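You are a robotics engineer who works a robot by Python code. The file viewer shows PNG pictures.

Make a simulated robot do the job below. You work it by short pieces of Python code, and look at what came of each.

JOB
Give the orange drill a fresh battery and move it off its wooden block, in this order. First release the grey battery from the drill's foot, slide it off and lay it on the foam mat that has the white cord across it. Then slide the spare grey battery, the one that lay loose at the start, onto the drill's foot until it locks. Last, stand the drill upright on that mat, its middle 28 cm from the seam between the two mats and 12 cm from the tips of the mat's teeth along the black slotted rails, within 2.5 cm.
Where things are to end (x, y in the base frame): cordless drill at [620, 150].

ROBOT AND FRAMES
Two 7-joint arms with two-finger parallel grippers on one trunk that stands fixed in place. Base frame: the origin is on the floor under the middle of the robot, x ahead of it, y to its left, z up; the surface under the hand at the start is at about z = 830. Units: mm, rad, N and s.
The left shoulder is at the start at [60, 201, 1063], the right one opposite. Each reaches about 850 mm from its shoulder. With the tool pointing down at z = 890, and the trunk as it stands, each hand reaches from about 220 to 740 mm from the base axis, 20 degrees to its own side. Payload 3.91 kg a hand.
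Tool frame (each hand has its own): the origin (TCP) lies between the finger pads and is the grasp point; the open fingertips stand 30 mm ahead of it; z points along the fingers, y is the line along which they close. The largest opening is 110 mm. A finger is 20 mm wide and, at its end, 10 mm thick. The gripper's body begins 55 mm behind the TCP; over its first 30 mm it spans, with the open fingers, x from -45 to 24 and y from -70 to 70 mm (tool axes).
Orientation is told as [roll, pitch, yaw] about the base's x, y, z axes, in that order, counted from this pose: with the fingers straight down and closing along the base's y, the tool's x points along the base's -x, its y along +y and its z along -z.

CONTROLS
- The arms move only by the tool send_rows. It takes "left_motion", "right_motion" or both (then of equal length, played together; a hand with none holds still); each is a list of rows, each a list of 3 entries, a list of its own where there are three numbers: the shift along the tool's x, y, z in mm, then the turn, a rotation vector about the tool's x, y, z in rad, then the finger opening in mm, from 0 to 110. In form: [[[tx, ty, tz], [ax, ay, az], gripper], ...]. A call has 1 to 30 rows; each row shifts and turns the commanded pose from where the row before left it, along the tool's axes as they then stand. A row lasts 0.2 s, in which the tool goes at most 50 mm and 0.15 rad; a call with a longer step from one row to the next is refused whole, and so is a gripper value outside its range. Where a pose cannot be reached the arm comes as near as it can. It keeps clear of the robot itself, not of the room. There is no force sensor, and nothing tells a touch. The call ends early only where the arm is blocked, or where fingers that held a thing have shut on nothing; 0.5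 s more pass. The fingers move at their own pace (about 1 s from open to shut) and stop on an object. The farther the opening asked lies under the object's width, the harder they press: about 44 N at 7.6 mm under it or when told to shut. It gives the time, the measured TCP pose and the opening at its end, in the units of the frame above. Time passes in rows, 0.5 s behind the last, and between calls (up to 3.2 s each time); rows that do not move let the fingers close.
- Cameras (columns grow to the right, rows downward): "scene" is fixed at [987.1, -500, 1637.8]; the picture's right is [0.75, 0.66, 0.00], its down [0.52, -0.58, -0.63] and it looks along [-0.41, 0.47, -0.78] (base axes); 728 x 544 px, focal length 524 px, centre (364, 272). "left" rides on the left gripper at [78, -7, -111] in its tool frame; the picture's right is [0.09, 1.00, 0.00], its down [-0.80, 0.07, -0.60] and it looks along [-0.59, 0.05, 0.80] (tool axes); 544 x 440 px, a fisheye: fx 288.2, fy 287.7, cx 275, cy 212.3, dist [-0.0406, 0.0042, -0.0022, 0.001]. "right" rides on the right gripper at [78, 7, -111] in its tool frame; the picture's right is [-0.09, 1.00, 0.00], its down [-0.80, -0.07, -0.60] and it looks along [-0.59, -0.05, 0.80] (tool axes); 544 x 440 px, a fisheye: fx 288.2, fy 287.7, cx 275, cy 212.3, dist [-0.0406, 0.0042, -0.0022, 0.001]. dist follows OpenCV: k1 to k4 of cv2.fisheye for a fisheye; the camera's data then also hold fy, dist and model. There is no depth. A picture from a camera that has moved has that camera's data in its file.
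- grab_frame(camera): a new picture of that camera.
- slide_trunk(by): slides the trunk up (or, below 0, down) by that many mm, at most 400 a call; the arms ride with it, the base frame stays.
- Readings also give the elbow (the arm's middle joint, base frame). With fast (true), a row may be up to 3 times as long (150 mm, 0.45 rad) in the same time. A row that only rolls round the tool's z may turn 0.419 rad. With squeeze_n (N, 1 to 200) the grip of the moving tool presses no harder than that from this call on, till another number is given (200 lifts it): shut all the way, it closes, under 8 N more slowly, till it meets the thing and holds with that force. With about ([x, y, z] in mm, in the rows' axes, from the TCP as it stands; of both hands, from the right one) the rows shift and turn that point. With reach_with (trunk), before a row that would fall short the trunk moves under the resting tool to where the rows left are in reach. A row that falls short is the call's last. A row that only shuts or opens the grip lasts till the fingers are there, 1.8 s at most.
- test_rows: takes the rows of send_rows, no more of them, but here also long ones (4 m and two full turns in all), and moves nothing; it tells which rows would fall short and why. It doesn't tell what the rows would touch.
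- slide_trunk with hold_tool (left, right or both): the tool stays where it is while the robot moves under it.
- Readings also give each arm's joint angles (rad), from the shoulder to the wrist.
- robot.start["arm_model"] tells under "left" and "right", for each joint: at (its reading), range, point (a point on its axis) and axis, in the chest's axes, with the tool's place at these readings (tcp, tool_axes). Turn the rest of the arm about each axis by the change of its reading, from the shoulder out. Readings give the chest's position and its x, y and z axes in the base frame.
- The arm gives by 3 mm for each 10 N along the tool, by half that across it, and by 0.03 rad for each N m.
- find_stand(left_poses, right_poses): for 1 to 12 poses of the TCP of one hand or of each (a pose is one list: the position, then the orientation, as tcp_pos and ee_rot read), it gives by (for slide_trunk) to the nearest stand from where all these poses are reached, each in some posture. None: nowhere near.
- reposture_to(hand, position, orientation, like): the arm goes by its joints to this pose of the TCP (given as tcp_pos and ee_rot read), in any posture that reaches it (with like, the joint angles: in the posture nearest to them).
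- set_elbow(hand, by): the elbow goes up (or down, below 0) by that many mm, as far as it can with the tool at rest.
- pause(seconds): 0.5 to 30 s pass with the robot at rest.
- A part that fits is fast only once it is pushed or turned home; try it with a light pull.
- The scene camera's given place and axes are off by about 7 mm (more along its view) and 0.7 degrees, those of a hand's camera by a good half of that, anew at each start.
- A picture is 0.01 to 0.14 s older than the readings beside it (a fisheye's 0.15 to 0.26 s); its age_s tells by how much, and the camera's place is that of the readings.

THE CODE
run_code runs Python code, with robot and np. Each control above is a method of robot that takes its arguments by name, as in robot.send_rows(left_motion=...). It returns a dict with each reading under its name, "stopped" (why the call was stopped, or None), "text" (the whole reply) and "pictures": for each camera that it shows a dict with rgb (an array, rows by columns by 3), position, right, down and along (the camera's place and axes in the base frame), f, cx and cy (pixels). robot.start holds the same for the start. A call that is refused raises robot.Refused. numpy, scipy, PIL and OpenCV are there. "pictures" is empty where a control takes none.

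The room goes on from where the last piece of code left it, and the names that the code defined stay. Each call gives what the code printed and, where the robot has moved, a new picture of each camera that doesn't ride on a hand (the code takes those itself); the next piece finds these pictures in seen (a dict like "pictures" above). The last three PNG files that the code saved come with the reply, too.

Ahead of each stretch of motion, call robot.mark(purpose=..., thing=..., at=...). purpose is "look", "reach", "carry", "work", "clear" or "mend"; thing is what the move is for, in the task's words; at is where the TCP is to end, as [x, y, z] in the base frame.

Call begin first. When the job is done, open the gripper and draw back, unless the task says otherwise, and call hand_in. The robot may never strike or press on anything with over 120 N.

Request:
begin()

```text
The code runs in /workdir/runs/start0.
time: 0.0
left_tcp_pos: [417.4, 155.3, 1168.6]
left_ee_rot: [0.001, 0.003, 0.0]
left_opening: 110.0
left_joint angles: [-0.337, 0.237, 0.079, 1.504, -0.339, 1.548, 0.449]
left_elbow: [136.1, 288.7, 1381.9]
right_tcp_pos: [358.9, -116.1, 1223.7]
right_ee_rot: [0.001, 0.001, 0.001]
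right_opening: 110.0
right_joint angles: [-0.813, 0.152, -0.243, 1.482, -0.258, 1.7, 0.56]
right_elbow: [96.4, -282.2, 1386.6]
trunk travel left (down, up): [-507.0, 83.0]
chest position: [1.7, -0.5, 1062.3]
chest axes: [[1.0, 0.0004, -0.0014], [-0.0004, 1.0, -0.0001], [0.0014, 0.0001, 1.0]]
at 0 s; pictures: scene
```

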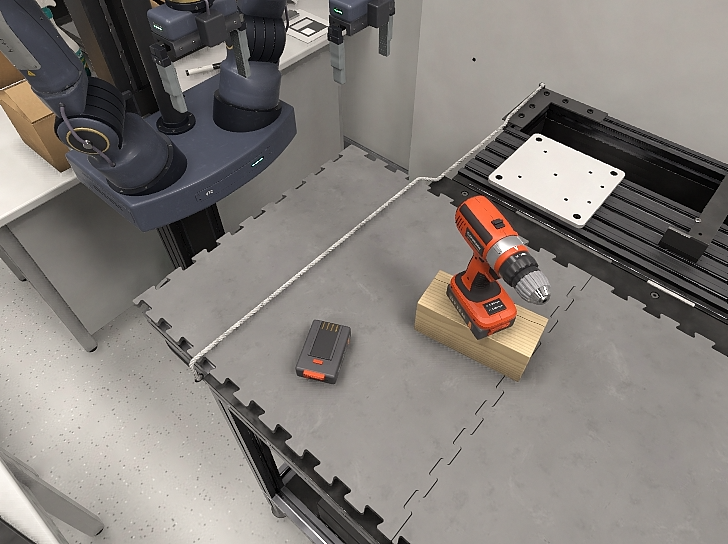

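```python
from PIL import Image
import cv2, json
print(robot.start.keys())
print(robot.start['text'])
print(robot.start['arm_model'])
P={}
for c in ['scene','left','right']:
    r=robot.grab_frame(camera=c)
    p=r['pictures'][c]; P[c]=p
    print(c,{k:v for k,v in p.items() if k!='rgb'})
s=P['scene']['rgb']
Image.fromarray(s[170:410,270:590]).resize((1280,960),Image.LANCZOS).save('s.png')
Image.fromarray(P['left']['rgb']).resize((1088,880),Image.LANCZOS).save('l.png')
Image.fromarray(P['right']['rgb']).resize((1088,880),Image.LANCZOS).save('r.png')
```

```text
dict_keys(['stopped', 'text', 'time', 'left_tcp_pos', 'left_ee_rot', 'left_opening', 'left_joint angles', 'left_elbow', 'right_tcp_pos', 'right_ee_rot', 'right_opening', 'right_joint angles', 'right_elbow', 'trunk travel left (down, up)', 'chest position', 'chest axes', 'pictures', 'arm_model'])
time: 0.0
left_tcp_pos: [417.4, 155.3, 1168.6]
left_ee_rot: [0.001, 0.003, 0.0]
left_opening: 110.0
left_joint angles: [-0.337, 0.237, 0.079, 1.504, -0.339, 1.548, 0.449]
left_elbow: [136.1, 288.7, 1381.9]
right_tcp_pos: [358.9, -116.1, 1223.7]
right_ee_rot: [0.001, 0.001, 0.001]
right_opening: 110.0
right_joint angles: [-0.813, 0.152, -0.243, 1.482, -0.258, 1.7, 0.56]
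right_elbow: [96.4, -282.2, 1386.6]
trunk travel left (down, up): [-507.0, 83.0]
chest position: [1.7, -0.5, 1062.3]
chest axes: [[1.0, 0.0004, -0.0014], [-0.0004, 1.0, -0.0001], [0.0014, 0.0001, 1.0]]
{'left': {'at': [-0.33632, 0.23824, 0.07924, 1.50395, -0.33824, 1.54776, 0.44803], 'range': [[-2.25147, 2.25147], [-1.46608, 2.05949], [-2.56563, 2.56563], [0.03491, 2.6529], [-2.86234, 2.86234], [-2.00713, 2.00713], [-3.00197, 3.00197]], 'point': [[58.8, 146.2, -150.9], [58.6, 201.3, 0.3], [81.0, 227.7, 95.6], [133.4, 289.2, 318.0], [223.4, 246.0, 315.8], [414.6, 154.2, 311.3], [414.7, 154.2, 241.3]], 'axis': [[-0.0013, 0.3428, 0.9394], [0.3304, 0.8868, -0.3232], [-0.2215, -0.26, -0.9399], [0.4019, 0.8538, -0.3309], [-0.9013, 0.4326, 0.0216], [0.4328, 0.9015, 0.0009], [-0.0017, -0.0002, 1.0]], 'slides': [False, False, False, False, False, False, False], 'tcp': [415.0, 154.3, 106.3], 'tool_axes': [[-1.0, -0.0005, -0.0017], [-0.0005, 1.0, 0.0002], [0.0017, 0.0002, -1.0]]}, 'right': {'at': [-0.8135, 0.15254, -0.24173, 1.48161, -0.25866, 1.70082, 0.56112], 'range': [[-2.25147, 2.25147], [-1.46608, 2.05949], [-2.56563, 2.56563], [0.03491, 2.6529], [-2.86234, 2.86234], [-2.00713, 2.00713], [-3.00197, 3.00197]], 'point': [[58.8, -146.3, -150.9], [58.6, -201.5, 0.3], [69.0, -225.3, 98.3], [93.4, -281.0, 327.0], [177.2, -228.3, 340.1], [355.2, -116.2, 367.9], [355.3, -116.2, 297.9]], 'axis': [[0.0013, 0.343, -0.9394], [-0.7271, 0.6452, 0.2346], [0.1031, -0.2353, 0.9665], [-0.5434, 0.8005, 0.2528], [0.839, 0.5281, 0.1312], [-0.5326, 0.8464, -0.0008], [0.0018, 0.0002, -1.0]], 'slides': [False, False, False, False, False, False, False], 'tcp': [355.5, -116.2, 162.9], 'tool_axes': [[-1.0, -0.0006, -0.0018], [-0.0006, 1.0, 0.0002], [0.0018, 0.0002, -1.0]]}}
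scene {'position': array([ 987.1, -500. , 1637.8]), 'right': array([0.7496, 0.6619, 0.    ]), 'down': array([ 0.5158, -0.5841, -0.6267]), 'along': array([-0.4149,  0.4698, -0.7792]), 'f': 524.5, 'cx': 364.0, 'cy': 272.0, 'age_s': 0.02}
left {'position': array([ 337.6,  146.8, 1279.4]), 'right': array([-0.0899,  0.9959, -0.0011]), 'down': array([0.8012, 0.073 , 0.5939]), 'along': array([ 0.5916,  0.0525, -0.8045]), 'f': 288.2, 'cx': 275.0, 'cy': 212.3, 'fy': 287.7, 'dist': array([-0.0406,  0.0042, -0.0022,  0.001 ]), 'model': 'fisheye', 'age_s': 0.25}
right {'position': array([ 280.2, -108.3, 1336.2]), 'right': array([ 0.0876,  0.9961, -0.    ]), 'down': array([ 0.8022, -0.0706,  0.593 ]), 'along': array([ 0.5906, -0.0519, -0.8052]), 'f': 288.2, 'cx': 275.0, 'cy': 212.3, 'fy': 287.7, 'dist': array([-0.0406,  0.0042, -0.0022,  0.001 ]), 'model': 'fisheye', 'age_s': 0.228}
at 0 s; pictures: s.png, l.png, r.png
```

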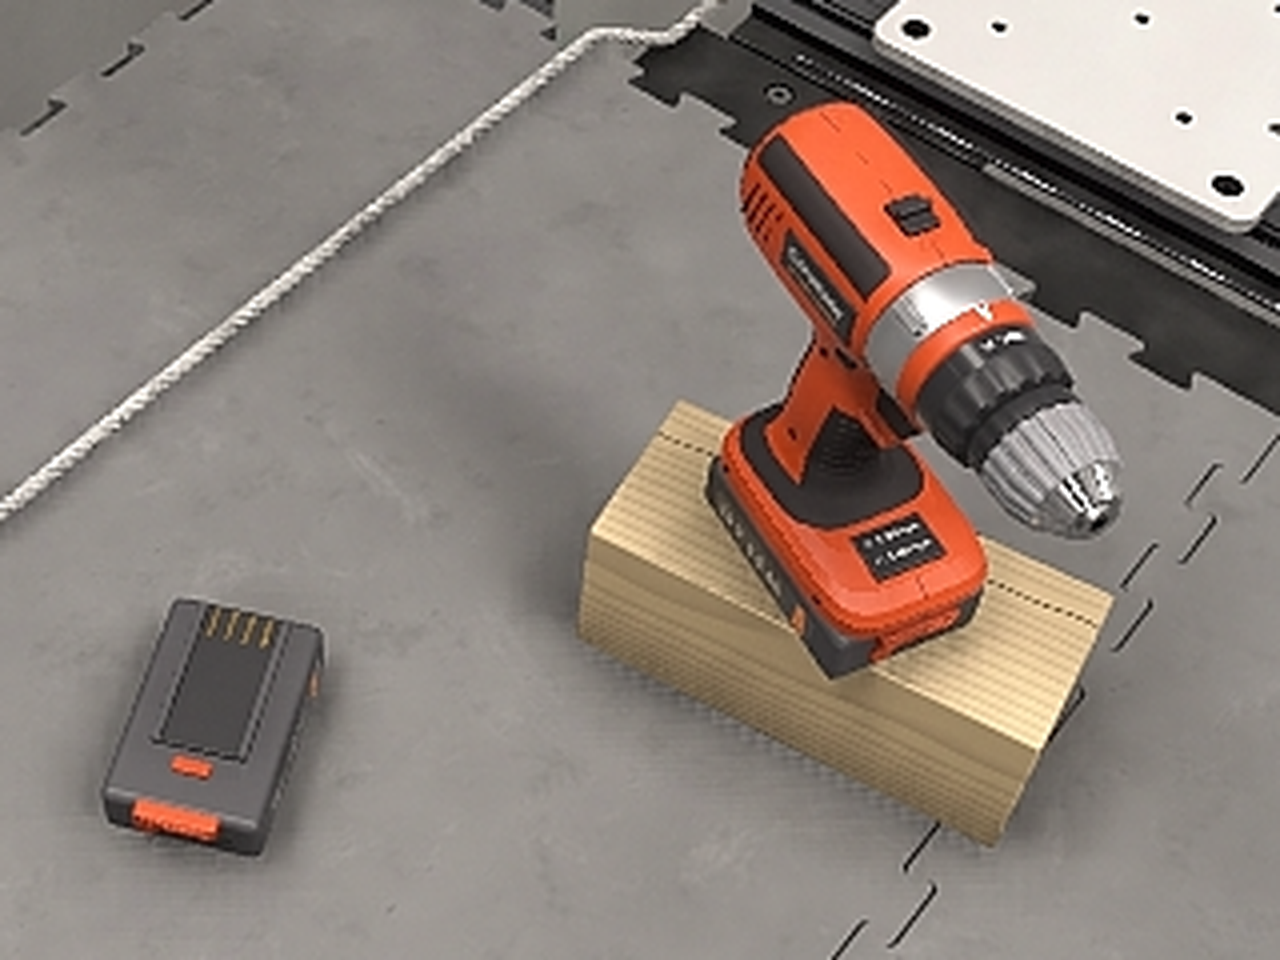

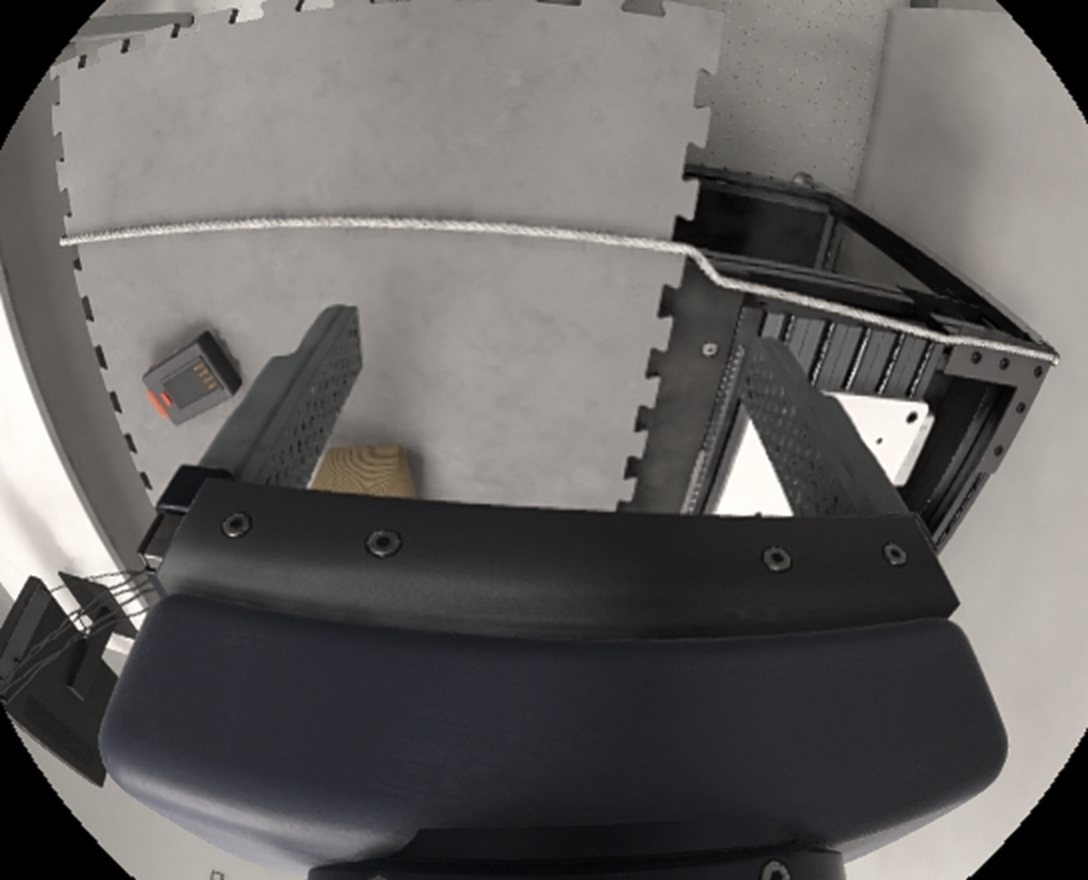

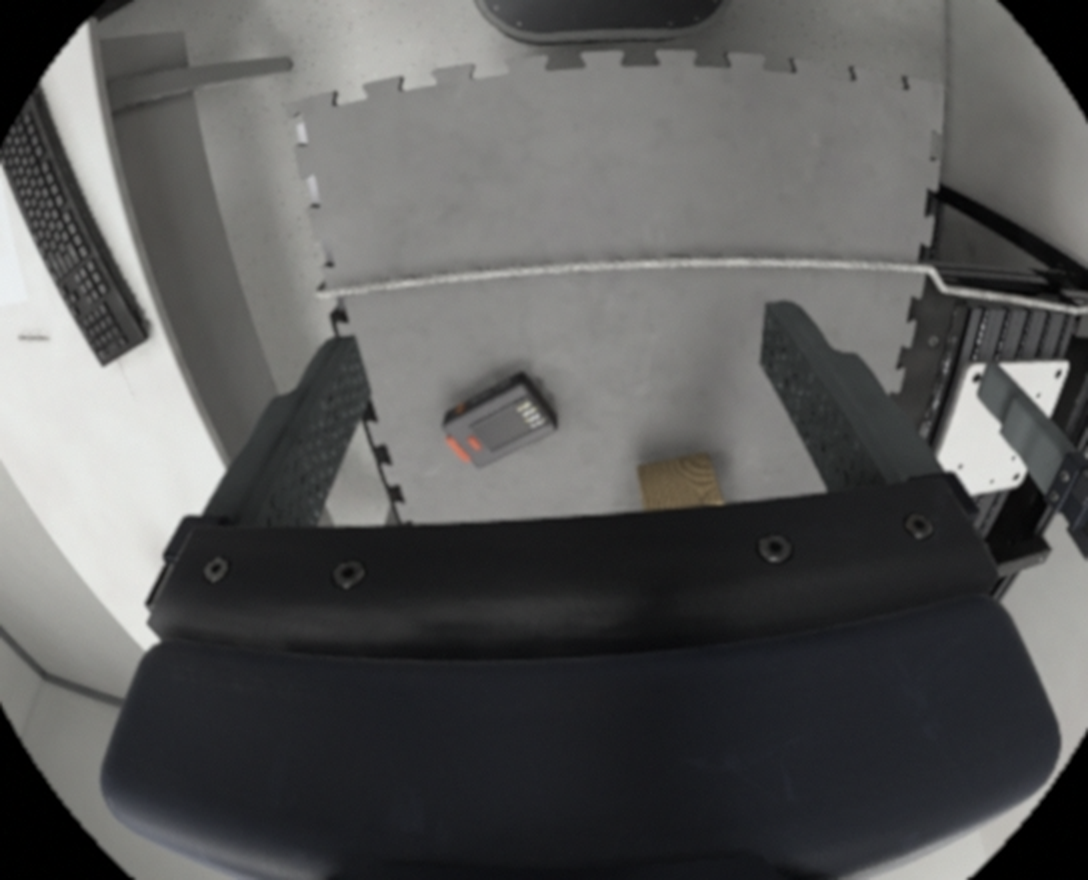

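```python
from scipy.spatial.transform import Rotation as Rot
from scipy.optimize import least_squares
np.set_printoptions(precision=3,suppress=True,linewidth=160)
def ray(p,u,v):
    x=(u-p['cx'])/p['f']; y=(v-p['cy'])/p.get('fy',p['f'])
    if p.get('model')=='fisheye':
        td=np.hypot(x,y); k=p['dist']; t=td
        for _ in range(20):
            t=td/(1+k[0]*t**2+k[1]*t**4+k[2]*t**6+k[3]*t**8)
        s=np.sin(t)/max(td,1e-9); d=np.array([x*s,y*s,np.cos(t)])
    else: d=np.array([x,y,1.])
    d=d[0]*np.array(p['right'])+d[1]*np.array(p['down'])+d[2]*np.array(p['along'])
    return np.array(p['position'],float),d/np.linalg.norm(d)
def onz(p,u,v,z):
    o,d=ray(p,u,v); return o+d*(z-o[2])/d[2]
def proj(p,X):
    X=np.atleast_2d(np.array(X,float))-p['position']
    x=X@p['right'];y=X@p['down'];z=X@p['along']
    if p.get('model')=='fisheye':
        r=np.hypot(x,y);t=np.arctan2(r,z);k=p['dist']
        td=t*(1+k[0]*t**2+k[1]*t**4+k[2]*t**6+k[3]*t**8)
        return np.c_[p['cx']+p['f']*td*x/np.maximum(r,1e-9),p['cy']+p['fy']*td*y/np.maximum(r,1e-9)]
    return np.c_[p['cx']+p['f']*x/z,p['cy']+p['f']*y/z]
def tri(obs):
    A=np.zeros((3,3));b=np.zeros(3);rs=[]
    for p,u,v in obs:
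        o,d=ray(p,u,v);M=np.eye(3)-np.outer(d,d);A+=M;b+=M@o;rs.append((o,M))
    X=np.linalg.solve(A,b);return X,[round(float(np.linalg.norm(M@(X-o))),1) for o,M in rs]
def avg(c,n=6):
    ps=[robot.grab_frame(camera=c)['pictures'][c] for _ in range(n)]
    p=dict(ps[-1]);p['rgb']=np.mean([q['rgb'] for q in ps],0).round().astype(np.uint8);return p
from PIL import ImageDraw
def crop(p,x0,y0,x1,y1,k,name,grid=10,pts=None,lines=None,gamma=1.0):
    a=p['rgb'][y0:y1,x0:x1]
    if gamma!=1: a=(255*(a/255.)**gamma).astype(np.uint8)
    im=Image.fromarray(a).resize(((x1-x0)*k,(y1-y0)*k),Image.BICUBIC);d=ImageDraw.Draw(im)
    f=lambda u,v:((u-x0+.5)*k,(v-y0+.5)*k)
    if grid:
        for u in range(-(-x0//grid)*grid,x1,grid):
            X=f(u,0)[0];d.line([X,0,X,8],fill='yellow');d.text((X+2,8),str(u),fill='yellow')
            for v in range(-(-y0//grid)*grid,y1,grid):
                Y=f(0,v)[1];d.rectangle([X-.5,Y-.5,X+.5,Y+.5],fill='cyan')
        for v in range(-(-y0//grid)*grid,y1,grid):
            Y=f(0,v)[1];d.line([0,Y,8,Y],fill='yellow');d.text((10,Y-5),str(v),fill='yellow')
    if pts is not None:
        for u,v in proj(p,pts):
            X,Y=f(u,v);d.ellipse([X-3,Y-3,X+3,Y+3],outline='lime')
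    if lines is not None:
        for a_,b_ in lines:
            q=proj(p,np.linspace(a_,b_,8));d.line([f(*w) for w in q],fill='lime')
    im.save(name)
S0=avg('scene',10);L0=avg('left');R0=avg('right')
crop(S0,405,185,565,390,6,'a.png')
crop(S0,280,305,370,395,12,'b.png')
crop(R0,205,170,295,250,12,'c.png')
```

```text
at 0 s; pictures: a.png, b.png, c.png
```

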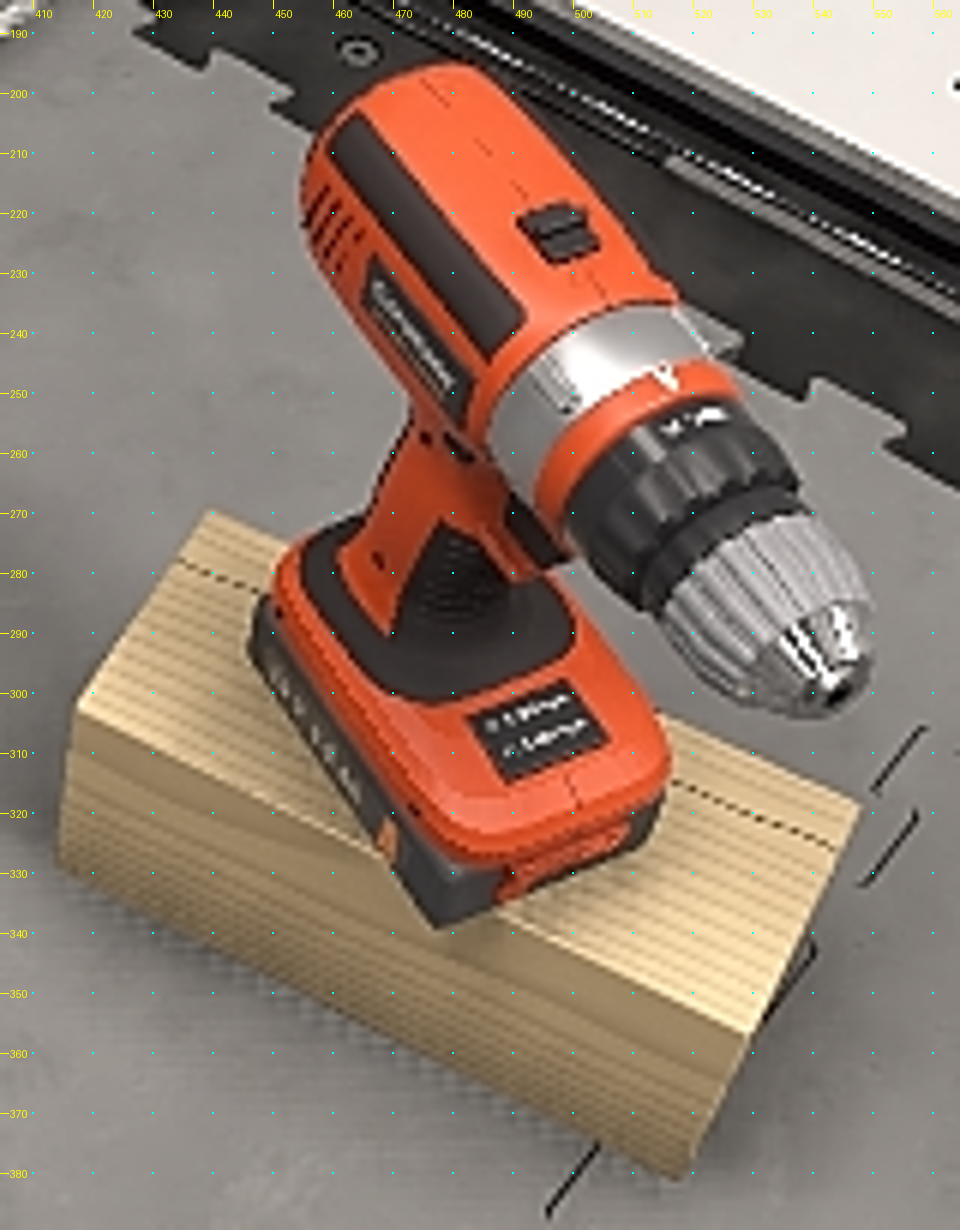

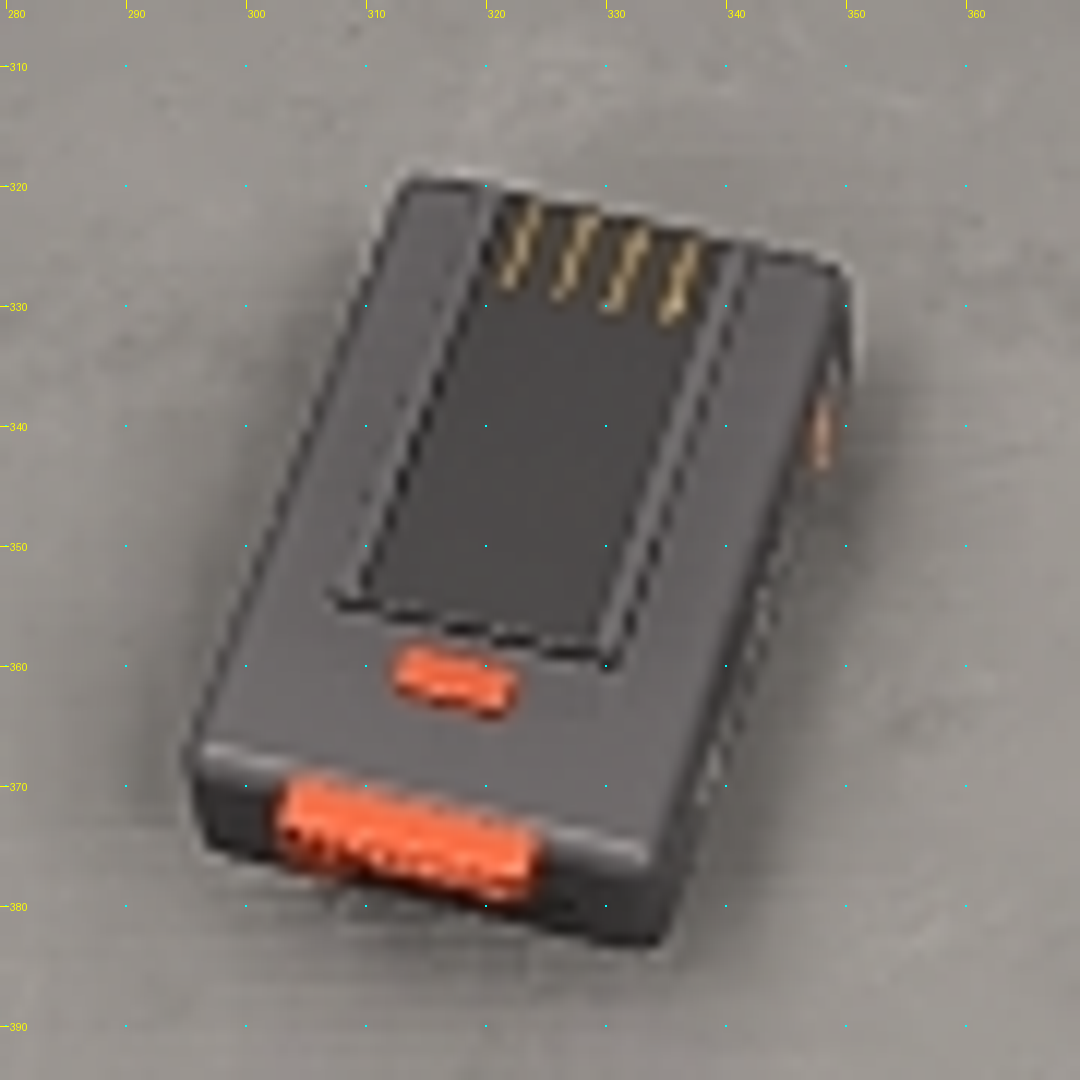

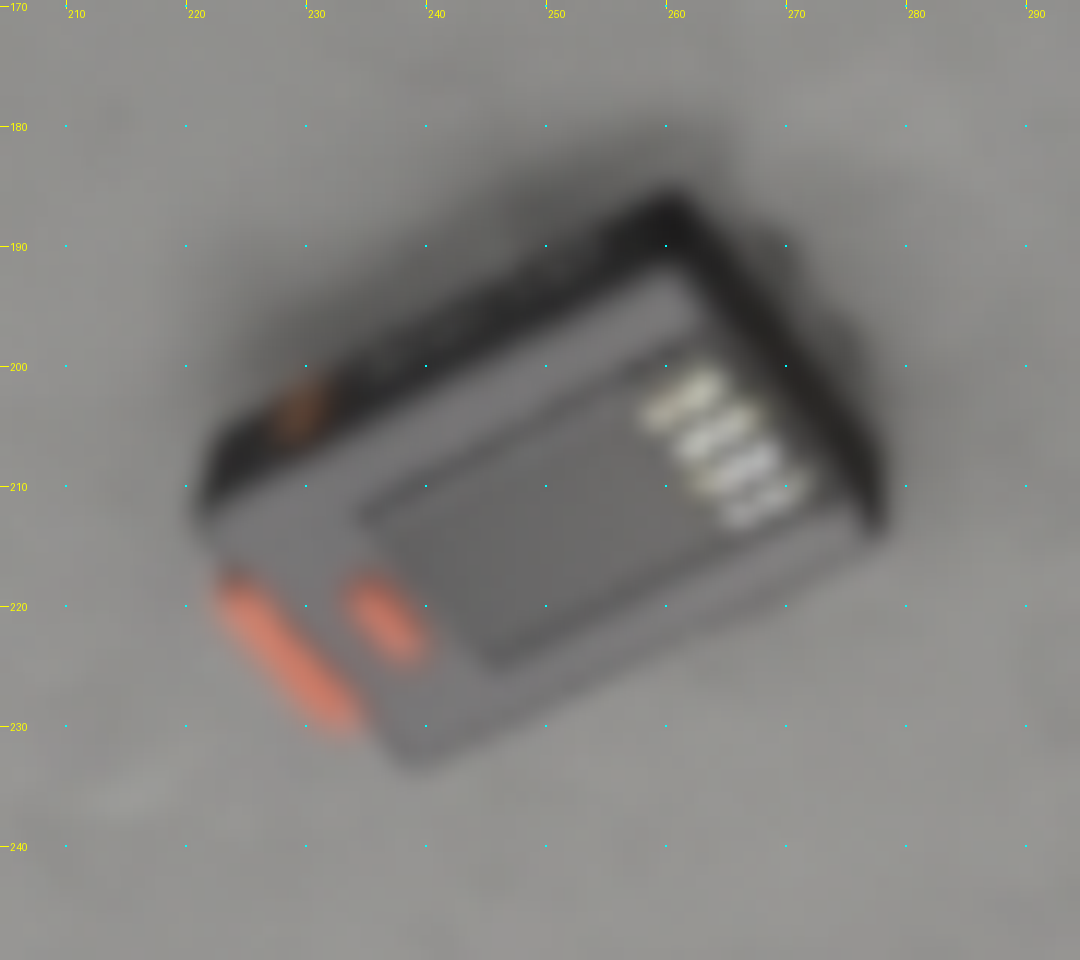

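```python
crop(L0,60,150,140,225,12,'a.png')
for n,s,r in [('latch',(317.3,361),(236.7,221.2)),('rearL',(313,319.5),(260.5,191.5)),('rearR',(349.5,326.5),(277.5,214.5)),('frontL',(295.5,367),(221,212.5)),('frontR',(334.5,375.5),(239,233.5)),('railL',(307.3,353.5),(234,212.7)),('railR',(331,358.7),(245.3,225.5)),('btn',(313.5,373.5),(228.5,224.5)),('contacts',(329.7,326.5),(265,206.8))]:
    print(n,tri([(S0,*s),(R0,*r)]))
for n,s in [('blk b1',(414,328)),('blk b2',(518.5,381.5))]: print(n,onz(S0,*s,830))
for z in (895,905,915):
  print(z)
  for n,s in [('t1',(417,302)),('t2',(529.5,356.5)),('t3',(548,319)),('t4',(439.5,269.5)),('batt b FR',(477,339.5)),('batt b RR',(446,293)),('batt b FL',(513,324))]: print(n,onz(S0,*s,z))
crop(R0,300,210,380,270,12,'b.png');crop(L0,140,200,220,260,12,'c.png')
```

```text
latch (array([ 642.832, -223.944,  861.682]), [3.0, 3.0])
rearL (array([ 576.45 , -166.735,  856.91 ]), [4.1, 4.1])
rearR (array([ 635.215, -136.703,  858.515]), [2.6, 2.6])
frontL (array([ 621.264, -254.486,  856.454]), [2.8, 2.8])
frontR (array([ 680.854, -224.396,  857.997]), [1.6, 1.6])
railL (array([ 620.203, -225.423,  862.079]), [2.7, 2.7])
railR (array([ 656.499, -206.572,  861.605]), [2.0, 2.0])
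btn (array([ 652.994, -243.834,  858.367]), [2.7, 2.7])
contacts (array([ 610.955, -160.594,  861.733]), [3.2, 3.2])
blk b1 [711.787 -50.771 830.   ]
blk b2 [910.398 -18.153 830.   ]
895
t1 [704.896 -41.335 895.   ]
t2 [906.695  -6.677 895.   ]
t3 [893.101  77.678 895.   ]
t4 [690.965  43.418 895.   ]
batt b FR [825.536 -35.902 895.   ]
batt b RR [731.226   7.853 895.   ]
batt b FL [853.947  29.664 895.   ]
905
t1 [708.695 -47.51  905.   ]
t2 [907.778 -13.318 905.   ]
t3 [894.366  69.901 905.   ]
t4 [694.951  36.102 905.   ]
batt b FR [827.711 -42.15  905.   ]
batt b RR [734.671   1.016 905.   ]
batt b FL [855.739  22.533 905.   ]
915
t1 [712.494 -53.685 915.   ]
t2 [908.86  -19.959 915.   ]
t3 [895.632  62.124 915.   ]
t4 [698.938  28.787 915.   ]
batt b FR [829.886 -48.398 915.   ]
batt b RR [738.115  -5.821 915.   ]
batt b FL [857.532  15.403 915.   ]
at 0 s; pictures: a.png, b.png, c.png
```

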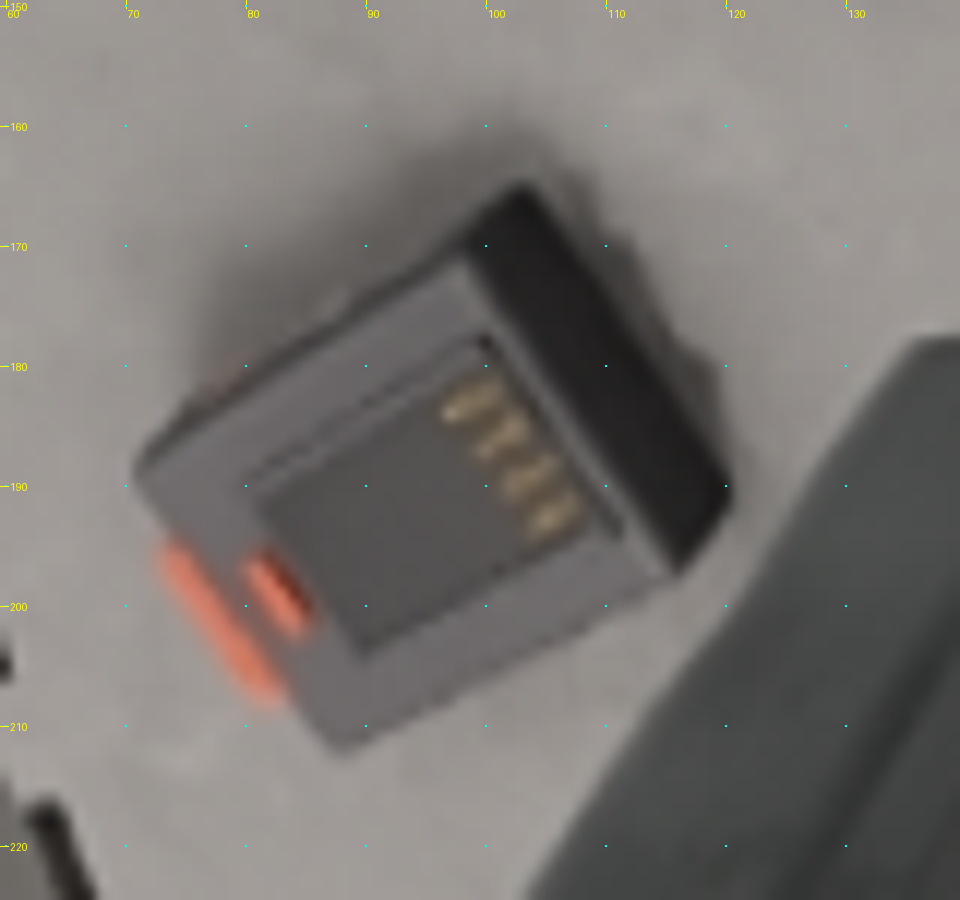

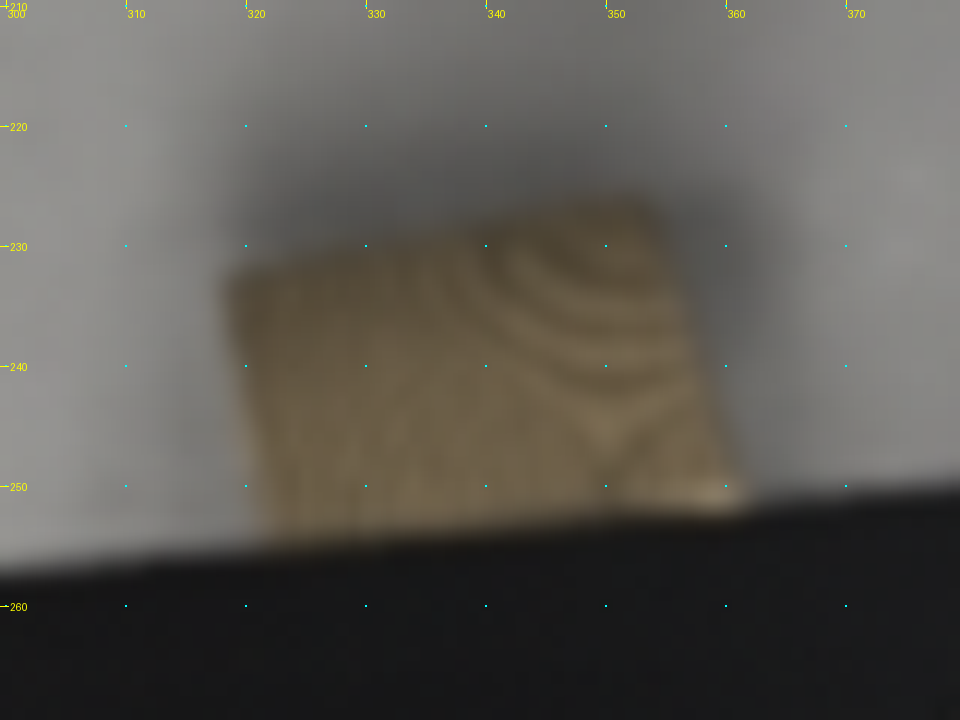

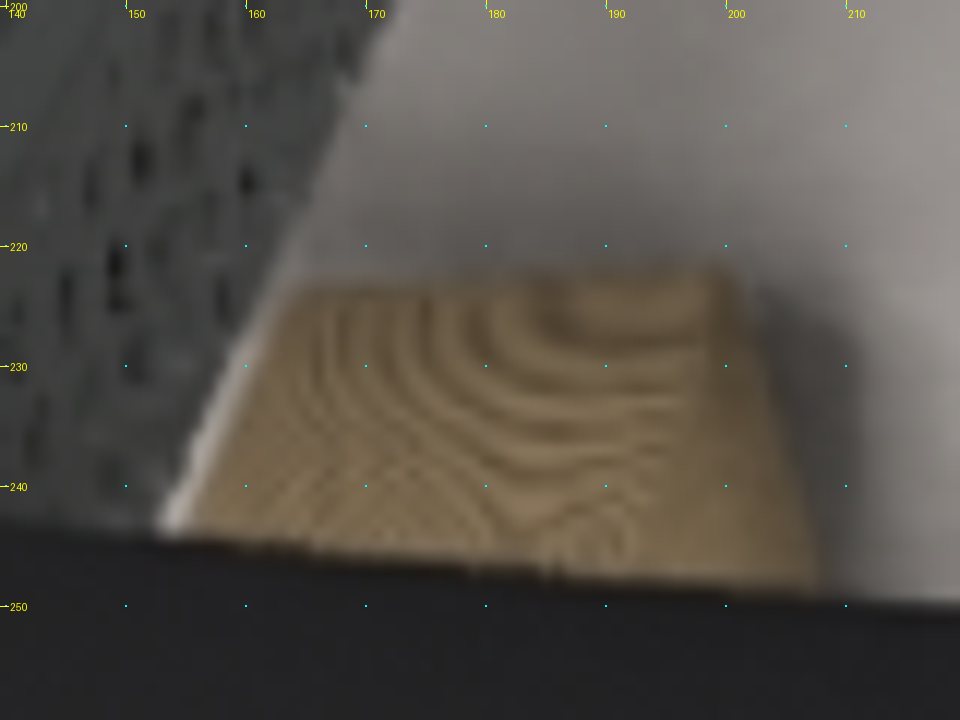

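```python
FR=onz(S0,477,339.5,915);RR=onz(S0,446,293,915)
fw=(FR-RR)/np.linalg.norm(FR-RR);lf=np.cross([0,0,1],fw);O=(FR+RR)/2+34*lf
print(O,fw,np.degrees(np.arctan2(fw[1],fw[0])),np.linalg.norm(FR-RR))
def onplane(p,u,v,O,n):
    o,d=ray(p,u,v);return o+d*((O-o)@n)/(d@n)
B=np.c_[fw,lf,[0,0,1]]
for n,uv,lat in [('chuck tip',(544,299.5),0),('top seam rear',(475,198),0),('top seam',(485,209),0),('top seam fr',(504,231),0),('Y',(515.5,247),0),('switch',(498,223),0),('foot seam top',(499,314),0),('foot seam fr',(501,319),0),('label c',(494,306),0),('btn c',(499,327),0),('btn R low',(488,335),-18),('btn L top',(509,322),18),('batt top FR',(480,330),-33),('trigger bot',(497,279),0),('handle front bot',(482,290),0),('handle rear-right',(466,269),-14),('handle rear-right top',(473,254),-14),('screw',(467.5,278),-17),('screw2',(475.5,257.5),-17),('fwd/rev',(481,259),-20),('motor rear',(455,215),-22),('foot rear R',(450,281),-27),('foot screw R',(451,286.5),-33),('foot screw F',(473.5,319.5),-33)]:
    print(n,((onplane(S0,*uv,O+lat*lf,lf)-O)@B).round(0))
crop(S0,440,255,525,345,12,'a.png',gamma=0.7)
Image.fromarray(S0['rgb']).resize((1456,1088),Image.BICUBIC).save('b.png')
crop(S0,130,0,410,130,5,'c.png',gamma=0.7,grid=20)
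```

```text
[798.31    3.733 915.   ] [ 0.907 -0.421  0.   ] -24.88870620740549 101.16672506247501
chuck tip [109.  -0. 165.]
top seam rear [-72.   0. 190.]
top seam [-45.  -0. 192.]
top seam fr [  4.   0. 193.]
Y [ 33.   0. 190.]
switch [-11.   0. 194.]
foot seam top [45.  0. 45.]
foot seam fr [53.  0. 41.]
label c [30.  0. 48.]
btn c [54. -0. 21.]
btn R low [ 55. -18.   9.]
btn L top [54. 18. 24.]
batt top FR [ 50. -33.  26.]
trigger bot [ 19.   0. 103.]
handle front bot [-5.  0. 46.]
handle rear-right [-38. -14.  69.]
handle rear-right top [-30. -14. 114.]
screw [-26. -17.  62.]
screw2 [-20. -17. 119.]
fwd/rev [ -4. -20. 134.]
motor rear [-82. -22. 154.]
foot rear R [-55. -27.  24.]
foot screw R [-42. -33.  28.]
foot screw F [ 29. -33.  28.]
at 0 s; pictures: a.png, b.png, c.png
```

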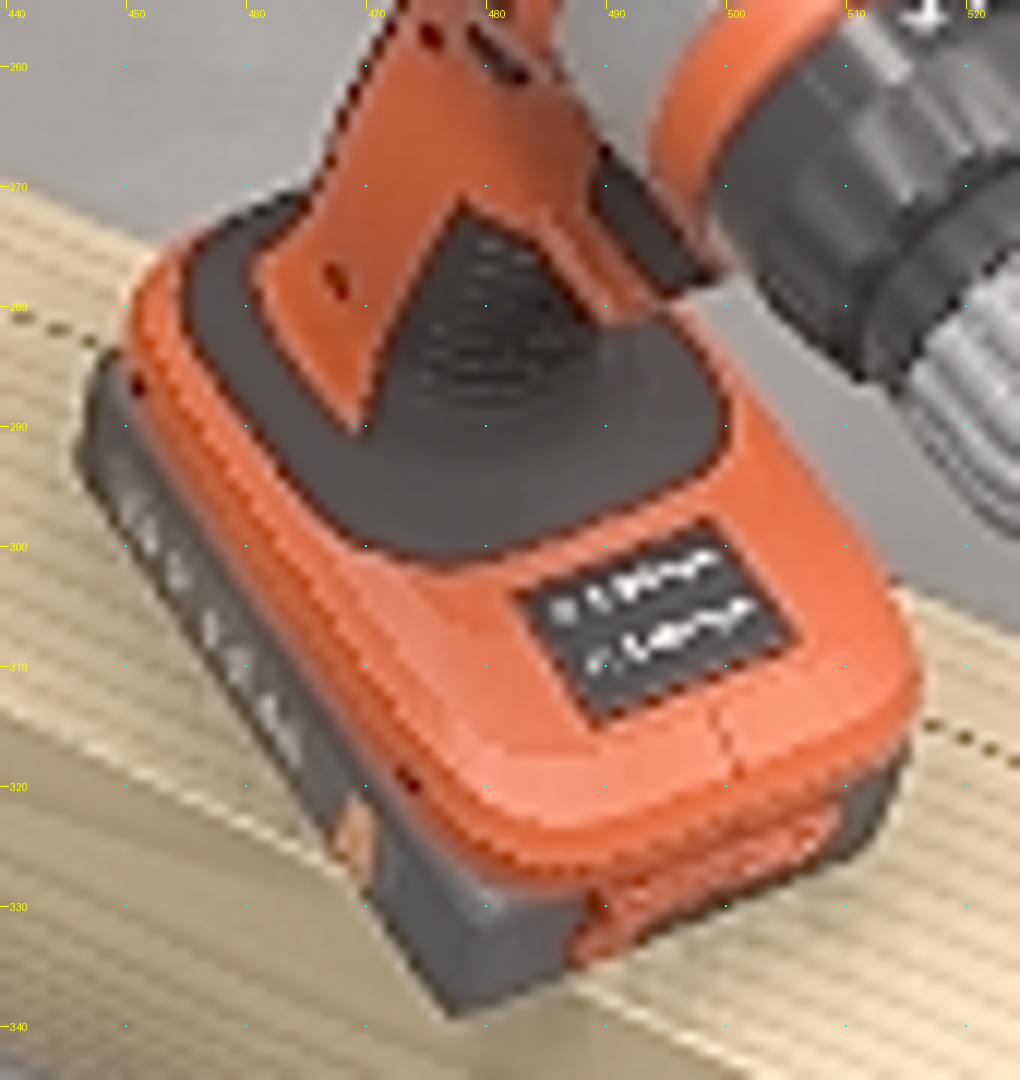

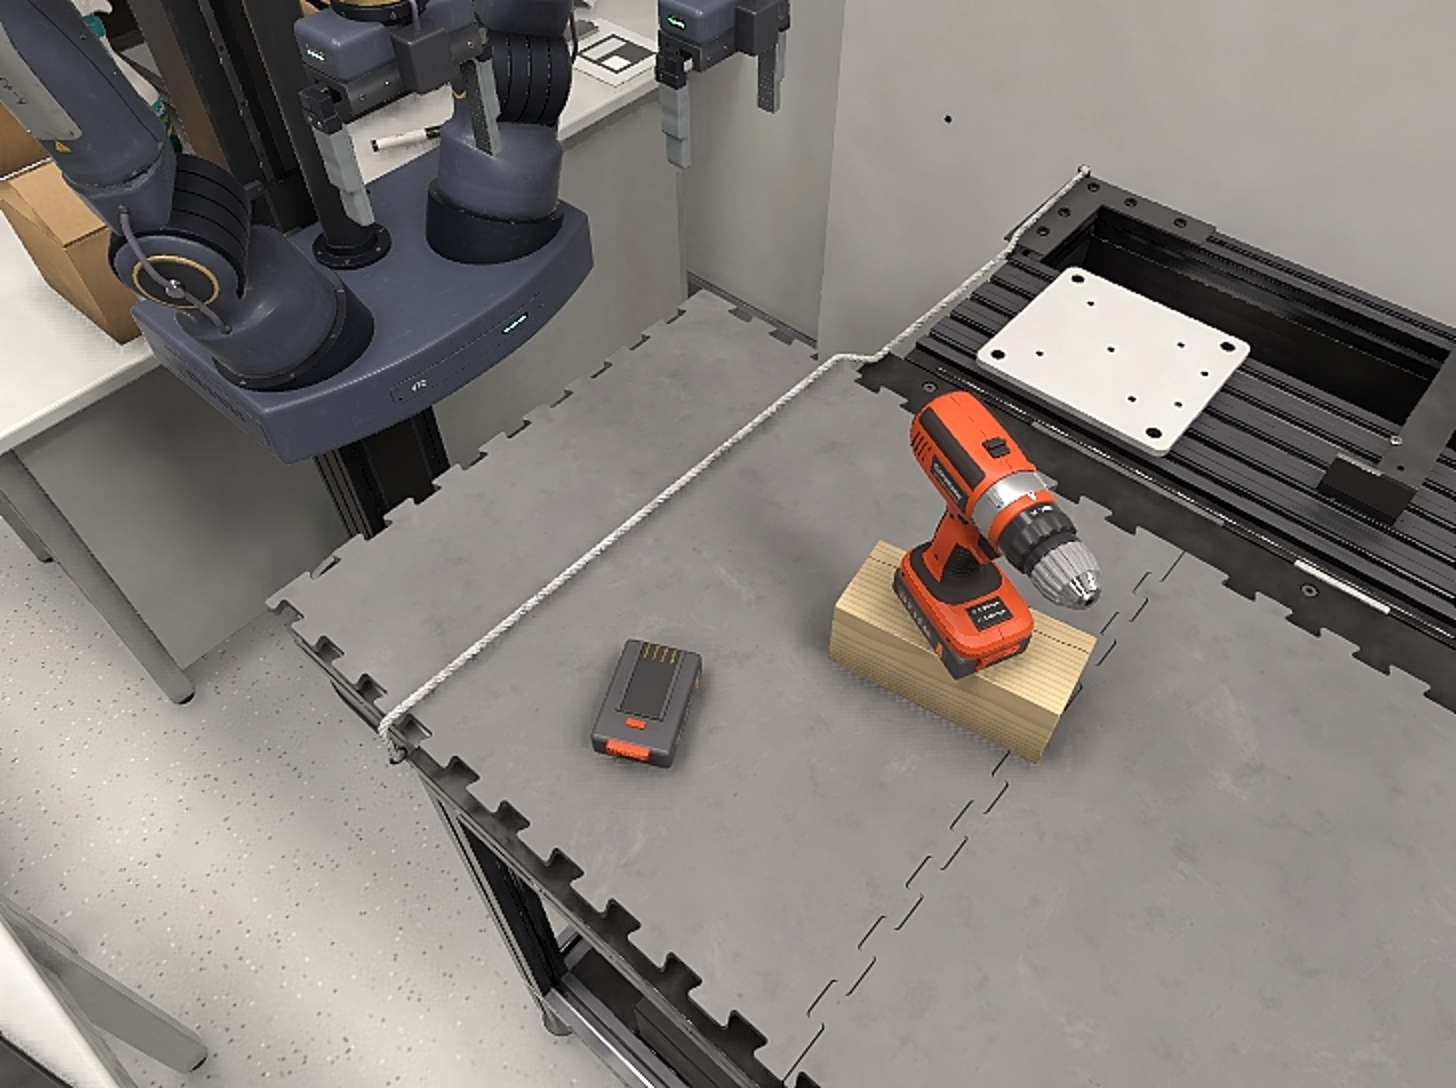

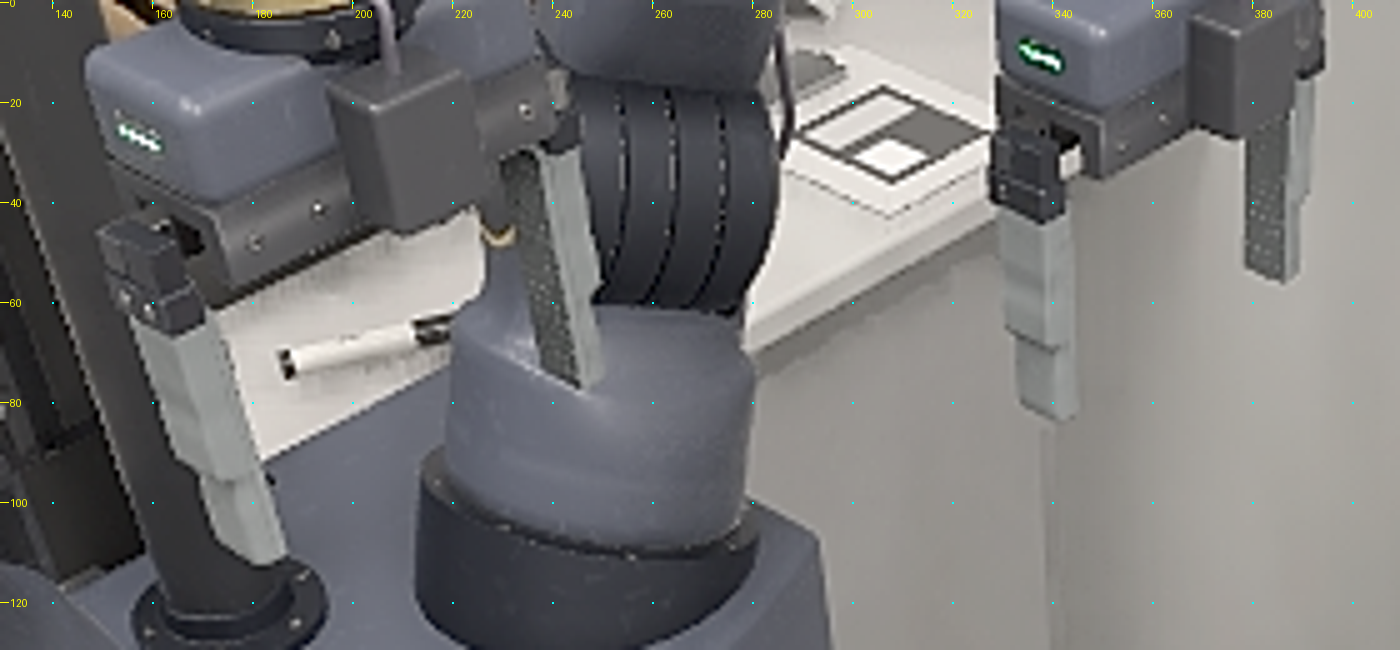

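```python
R00=np.diag([-1.,1,-1])
def rpy2R(r): return Rot.from_euler('xyz',r).as_matrix()@R00
def R2rpy(R): return Rot.from_matrix(R@R00.T).as_euler('xyz')
def T(R,p):
    M=np.eye(4);M[:3,:3]=R;M[:3,3]=p;return M
inv=np.linalg.inv
def Rz(d): return Rot.from_euler('z',d,degrees=True).as_matrix()
def toolR(head,pitch,camup):
    h,p=np.radians([head,pitch]);z=np.array([np.cos(h)*np.cos(p),np.sin(h)*np.cos(p),-np.sin(p)]);y=np.array([-np.sin(h),np.cos(h),0])
    if camup:y=-y
    return np.c_[np.cross(y,z),y,z]
AM=robot.start['arm_model'];last=robot.start
def pose(h,r=None):
    r=r or last;return T(rpy2R(r[h+'_ee_rot']),r[h+'_tcp_pos'])
def fk(h,q,pts=False):
    m=AM[h];M=T(np.array(last['chest axes']).T,last['chest position']);ps=[]
    for i in range(7):
        a=np.array(m['axis'][i]);a/=np.linalg.norm(a);p=np.array(m['point'][i]);ps.append(M[:3,:3]@p+M[:3,3])
        R=Rot.from_rotvec(a*(q[i]-m['at'][i])).as_matrix();M=M@T(R,p-R@p)
    M=M@T(np.array(m['tool_axes']).T,m['tcp'])
    return (M,np.array(ps)) if pts else M
def ik(h,M,q0,w=1.0):
    lo,hi=np.array(AM[h]['range']).T
    def f(q):
        F=fk(h,q);return np.r_[F[:3,3]-M[:3,3],300*Rot.from_matrix(F[:3,:3]@M[:3,:3].T).as_rotvec(),w*(q-q0)]
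    s=least_squares(f,np.clip(q0,lo+1e-3,hi-1e-3),bounds=(lo,hi));return s.x,np.linalg.norm(s.fun[:6])
print(fk('left',last['left_joint angles']),fk('right',last['right_joint angles']))
# fingertip check of scene camera
for h in ('left','right'):
    M=pose(h)
    for s in (-1,1):
        print(h,s,proj(S0,[(M@[x,s*y,30,1])[:3] for x,y in ((-10,55),(-10,65),(10,55),(10,65))]).round(1).tolist())
for n,uv in [('mat corner NR',(133,301)),('mat corner NL',(351,145)),('cord R',(196,358)),('cord L',(418,180)),('teeth L',(427,190)),('teeth L2',(562,265)),('seam',(590,278)),('seam2',(410,515)),('seam3',(415,492)),('teeth R',(240,404)),('teeth R2',(357,513))]: print(n,onz(S0,*uv,830))
crop(S0,320,30,400,95,12,'a.png');crop(S0,160,55,260,125,10,'b.png')
```

```text
[[  -1.      -0.002    0.002  416.664]
 [  -0.002    1.       0.001  154.171]
 [  -0.002    0.001   -1.    1168.458]
 [   0.       0.       0.       1.   ]] [[  -1.      -0.       0.     357.653]
 [  -0.       1.       0.001 -116.932]
 [  -0.       0.001   -1.    1224.583]
 [   0.       0.       0.       1.   ]]
left -1 [[351.1, 82.4], [347.1, 84.9], [342.6, 78.2], [338.6, 80.6]]
left 1 [[391.8, 57.3], [395.2, 55.2], [383.4, 53.5], [386.9, 51.4]]
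right -1 [[193.8, 110.8], [188.1, 113.9], [185.4, 105.5], [179.7, 108.5]]
right 1 [[251.8, 79.4], [256.8, 76.7], [243.4, 74.7], [248.3, 72.1]]
mat corner NR [ 275.908 -355.094  830.   ]
mat corner NL [268.237 265.794 830.   ]
cord R [ 464.636 -351.605  830.   ]
cord L [470.273 272.95  830.   ]
teeth L [506.252 259.655 830.   ]
teeth L2 [841.636 262.348 830.   ]
seam [898.749 268.716 830.   ]
seam2 [ 903.877 -305.716  830.   ]
seam3 [ 889.689 -275.845  830.   ]
teeth R [ 588.506 -356.604  830.   ]
teeth R2 [ 844.865 -354.223  830.   ]
at 0 s; pictures: a.png, b.png
```

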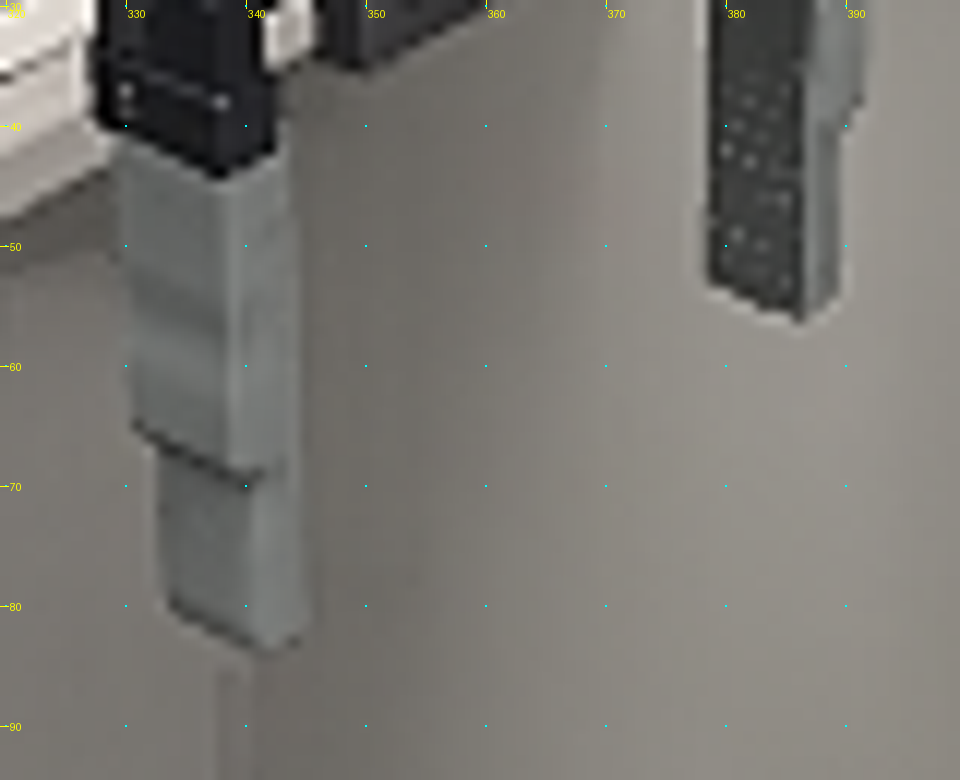

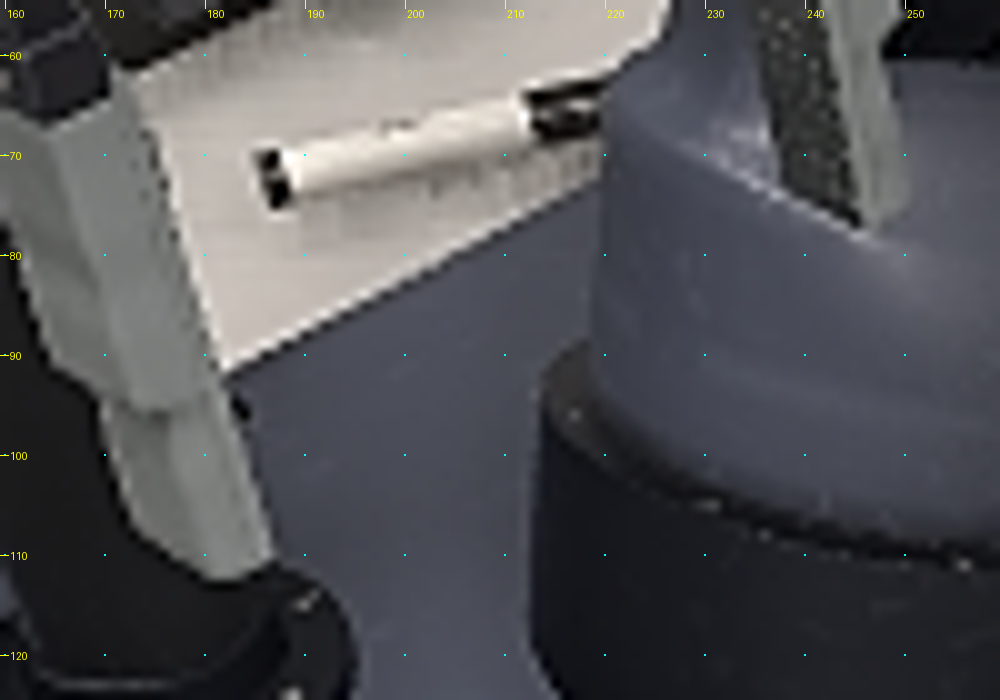

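```python
def fing(M,op,z0=-55):
    L=[]
    for s in (-1,1):
        y=s*op/2;y2=s*(op/2+10)
        c=lambda *a:(M@[*a,1])[:3]
        L+=[(c(-10,y,30),c(10,y,30)),(c(-10,y,30),c(-10,y,z0)),(c(10,y,30),c(10,y,z0)),(c(10,y,30),c(10,y2,30)),(c(10,y2,30),c(10,y2,5))]
    return L
crop(L0,130,135,480,260,4,'a.png',grid=20,lines=fing(pose('left'),110),gamma=.7)
crop(R0,140,135,540,260,4,'b.png',grid=20,lines=fing(pose('right'),110),gamma=.7)
crop(S0,420,120,640,240,6,'c.png',grid=20)
```

```text
at 0 s; pictures: a.png, b.png, c.png
```

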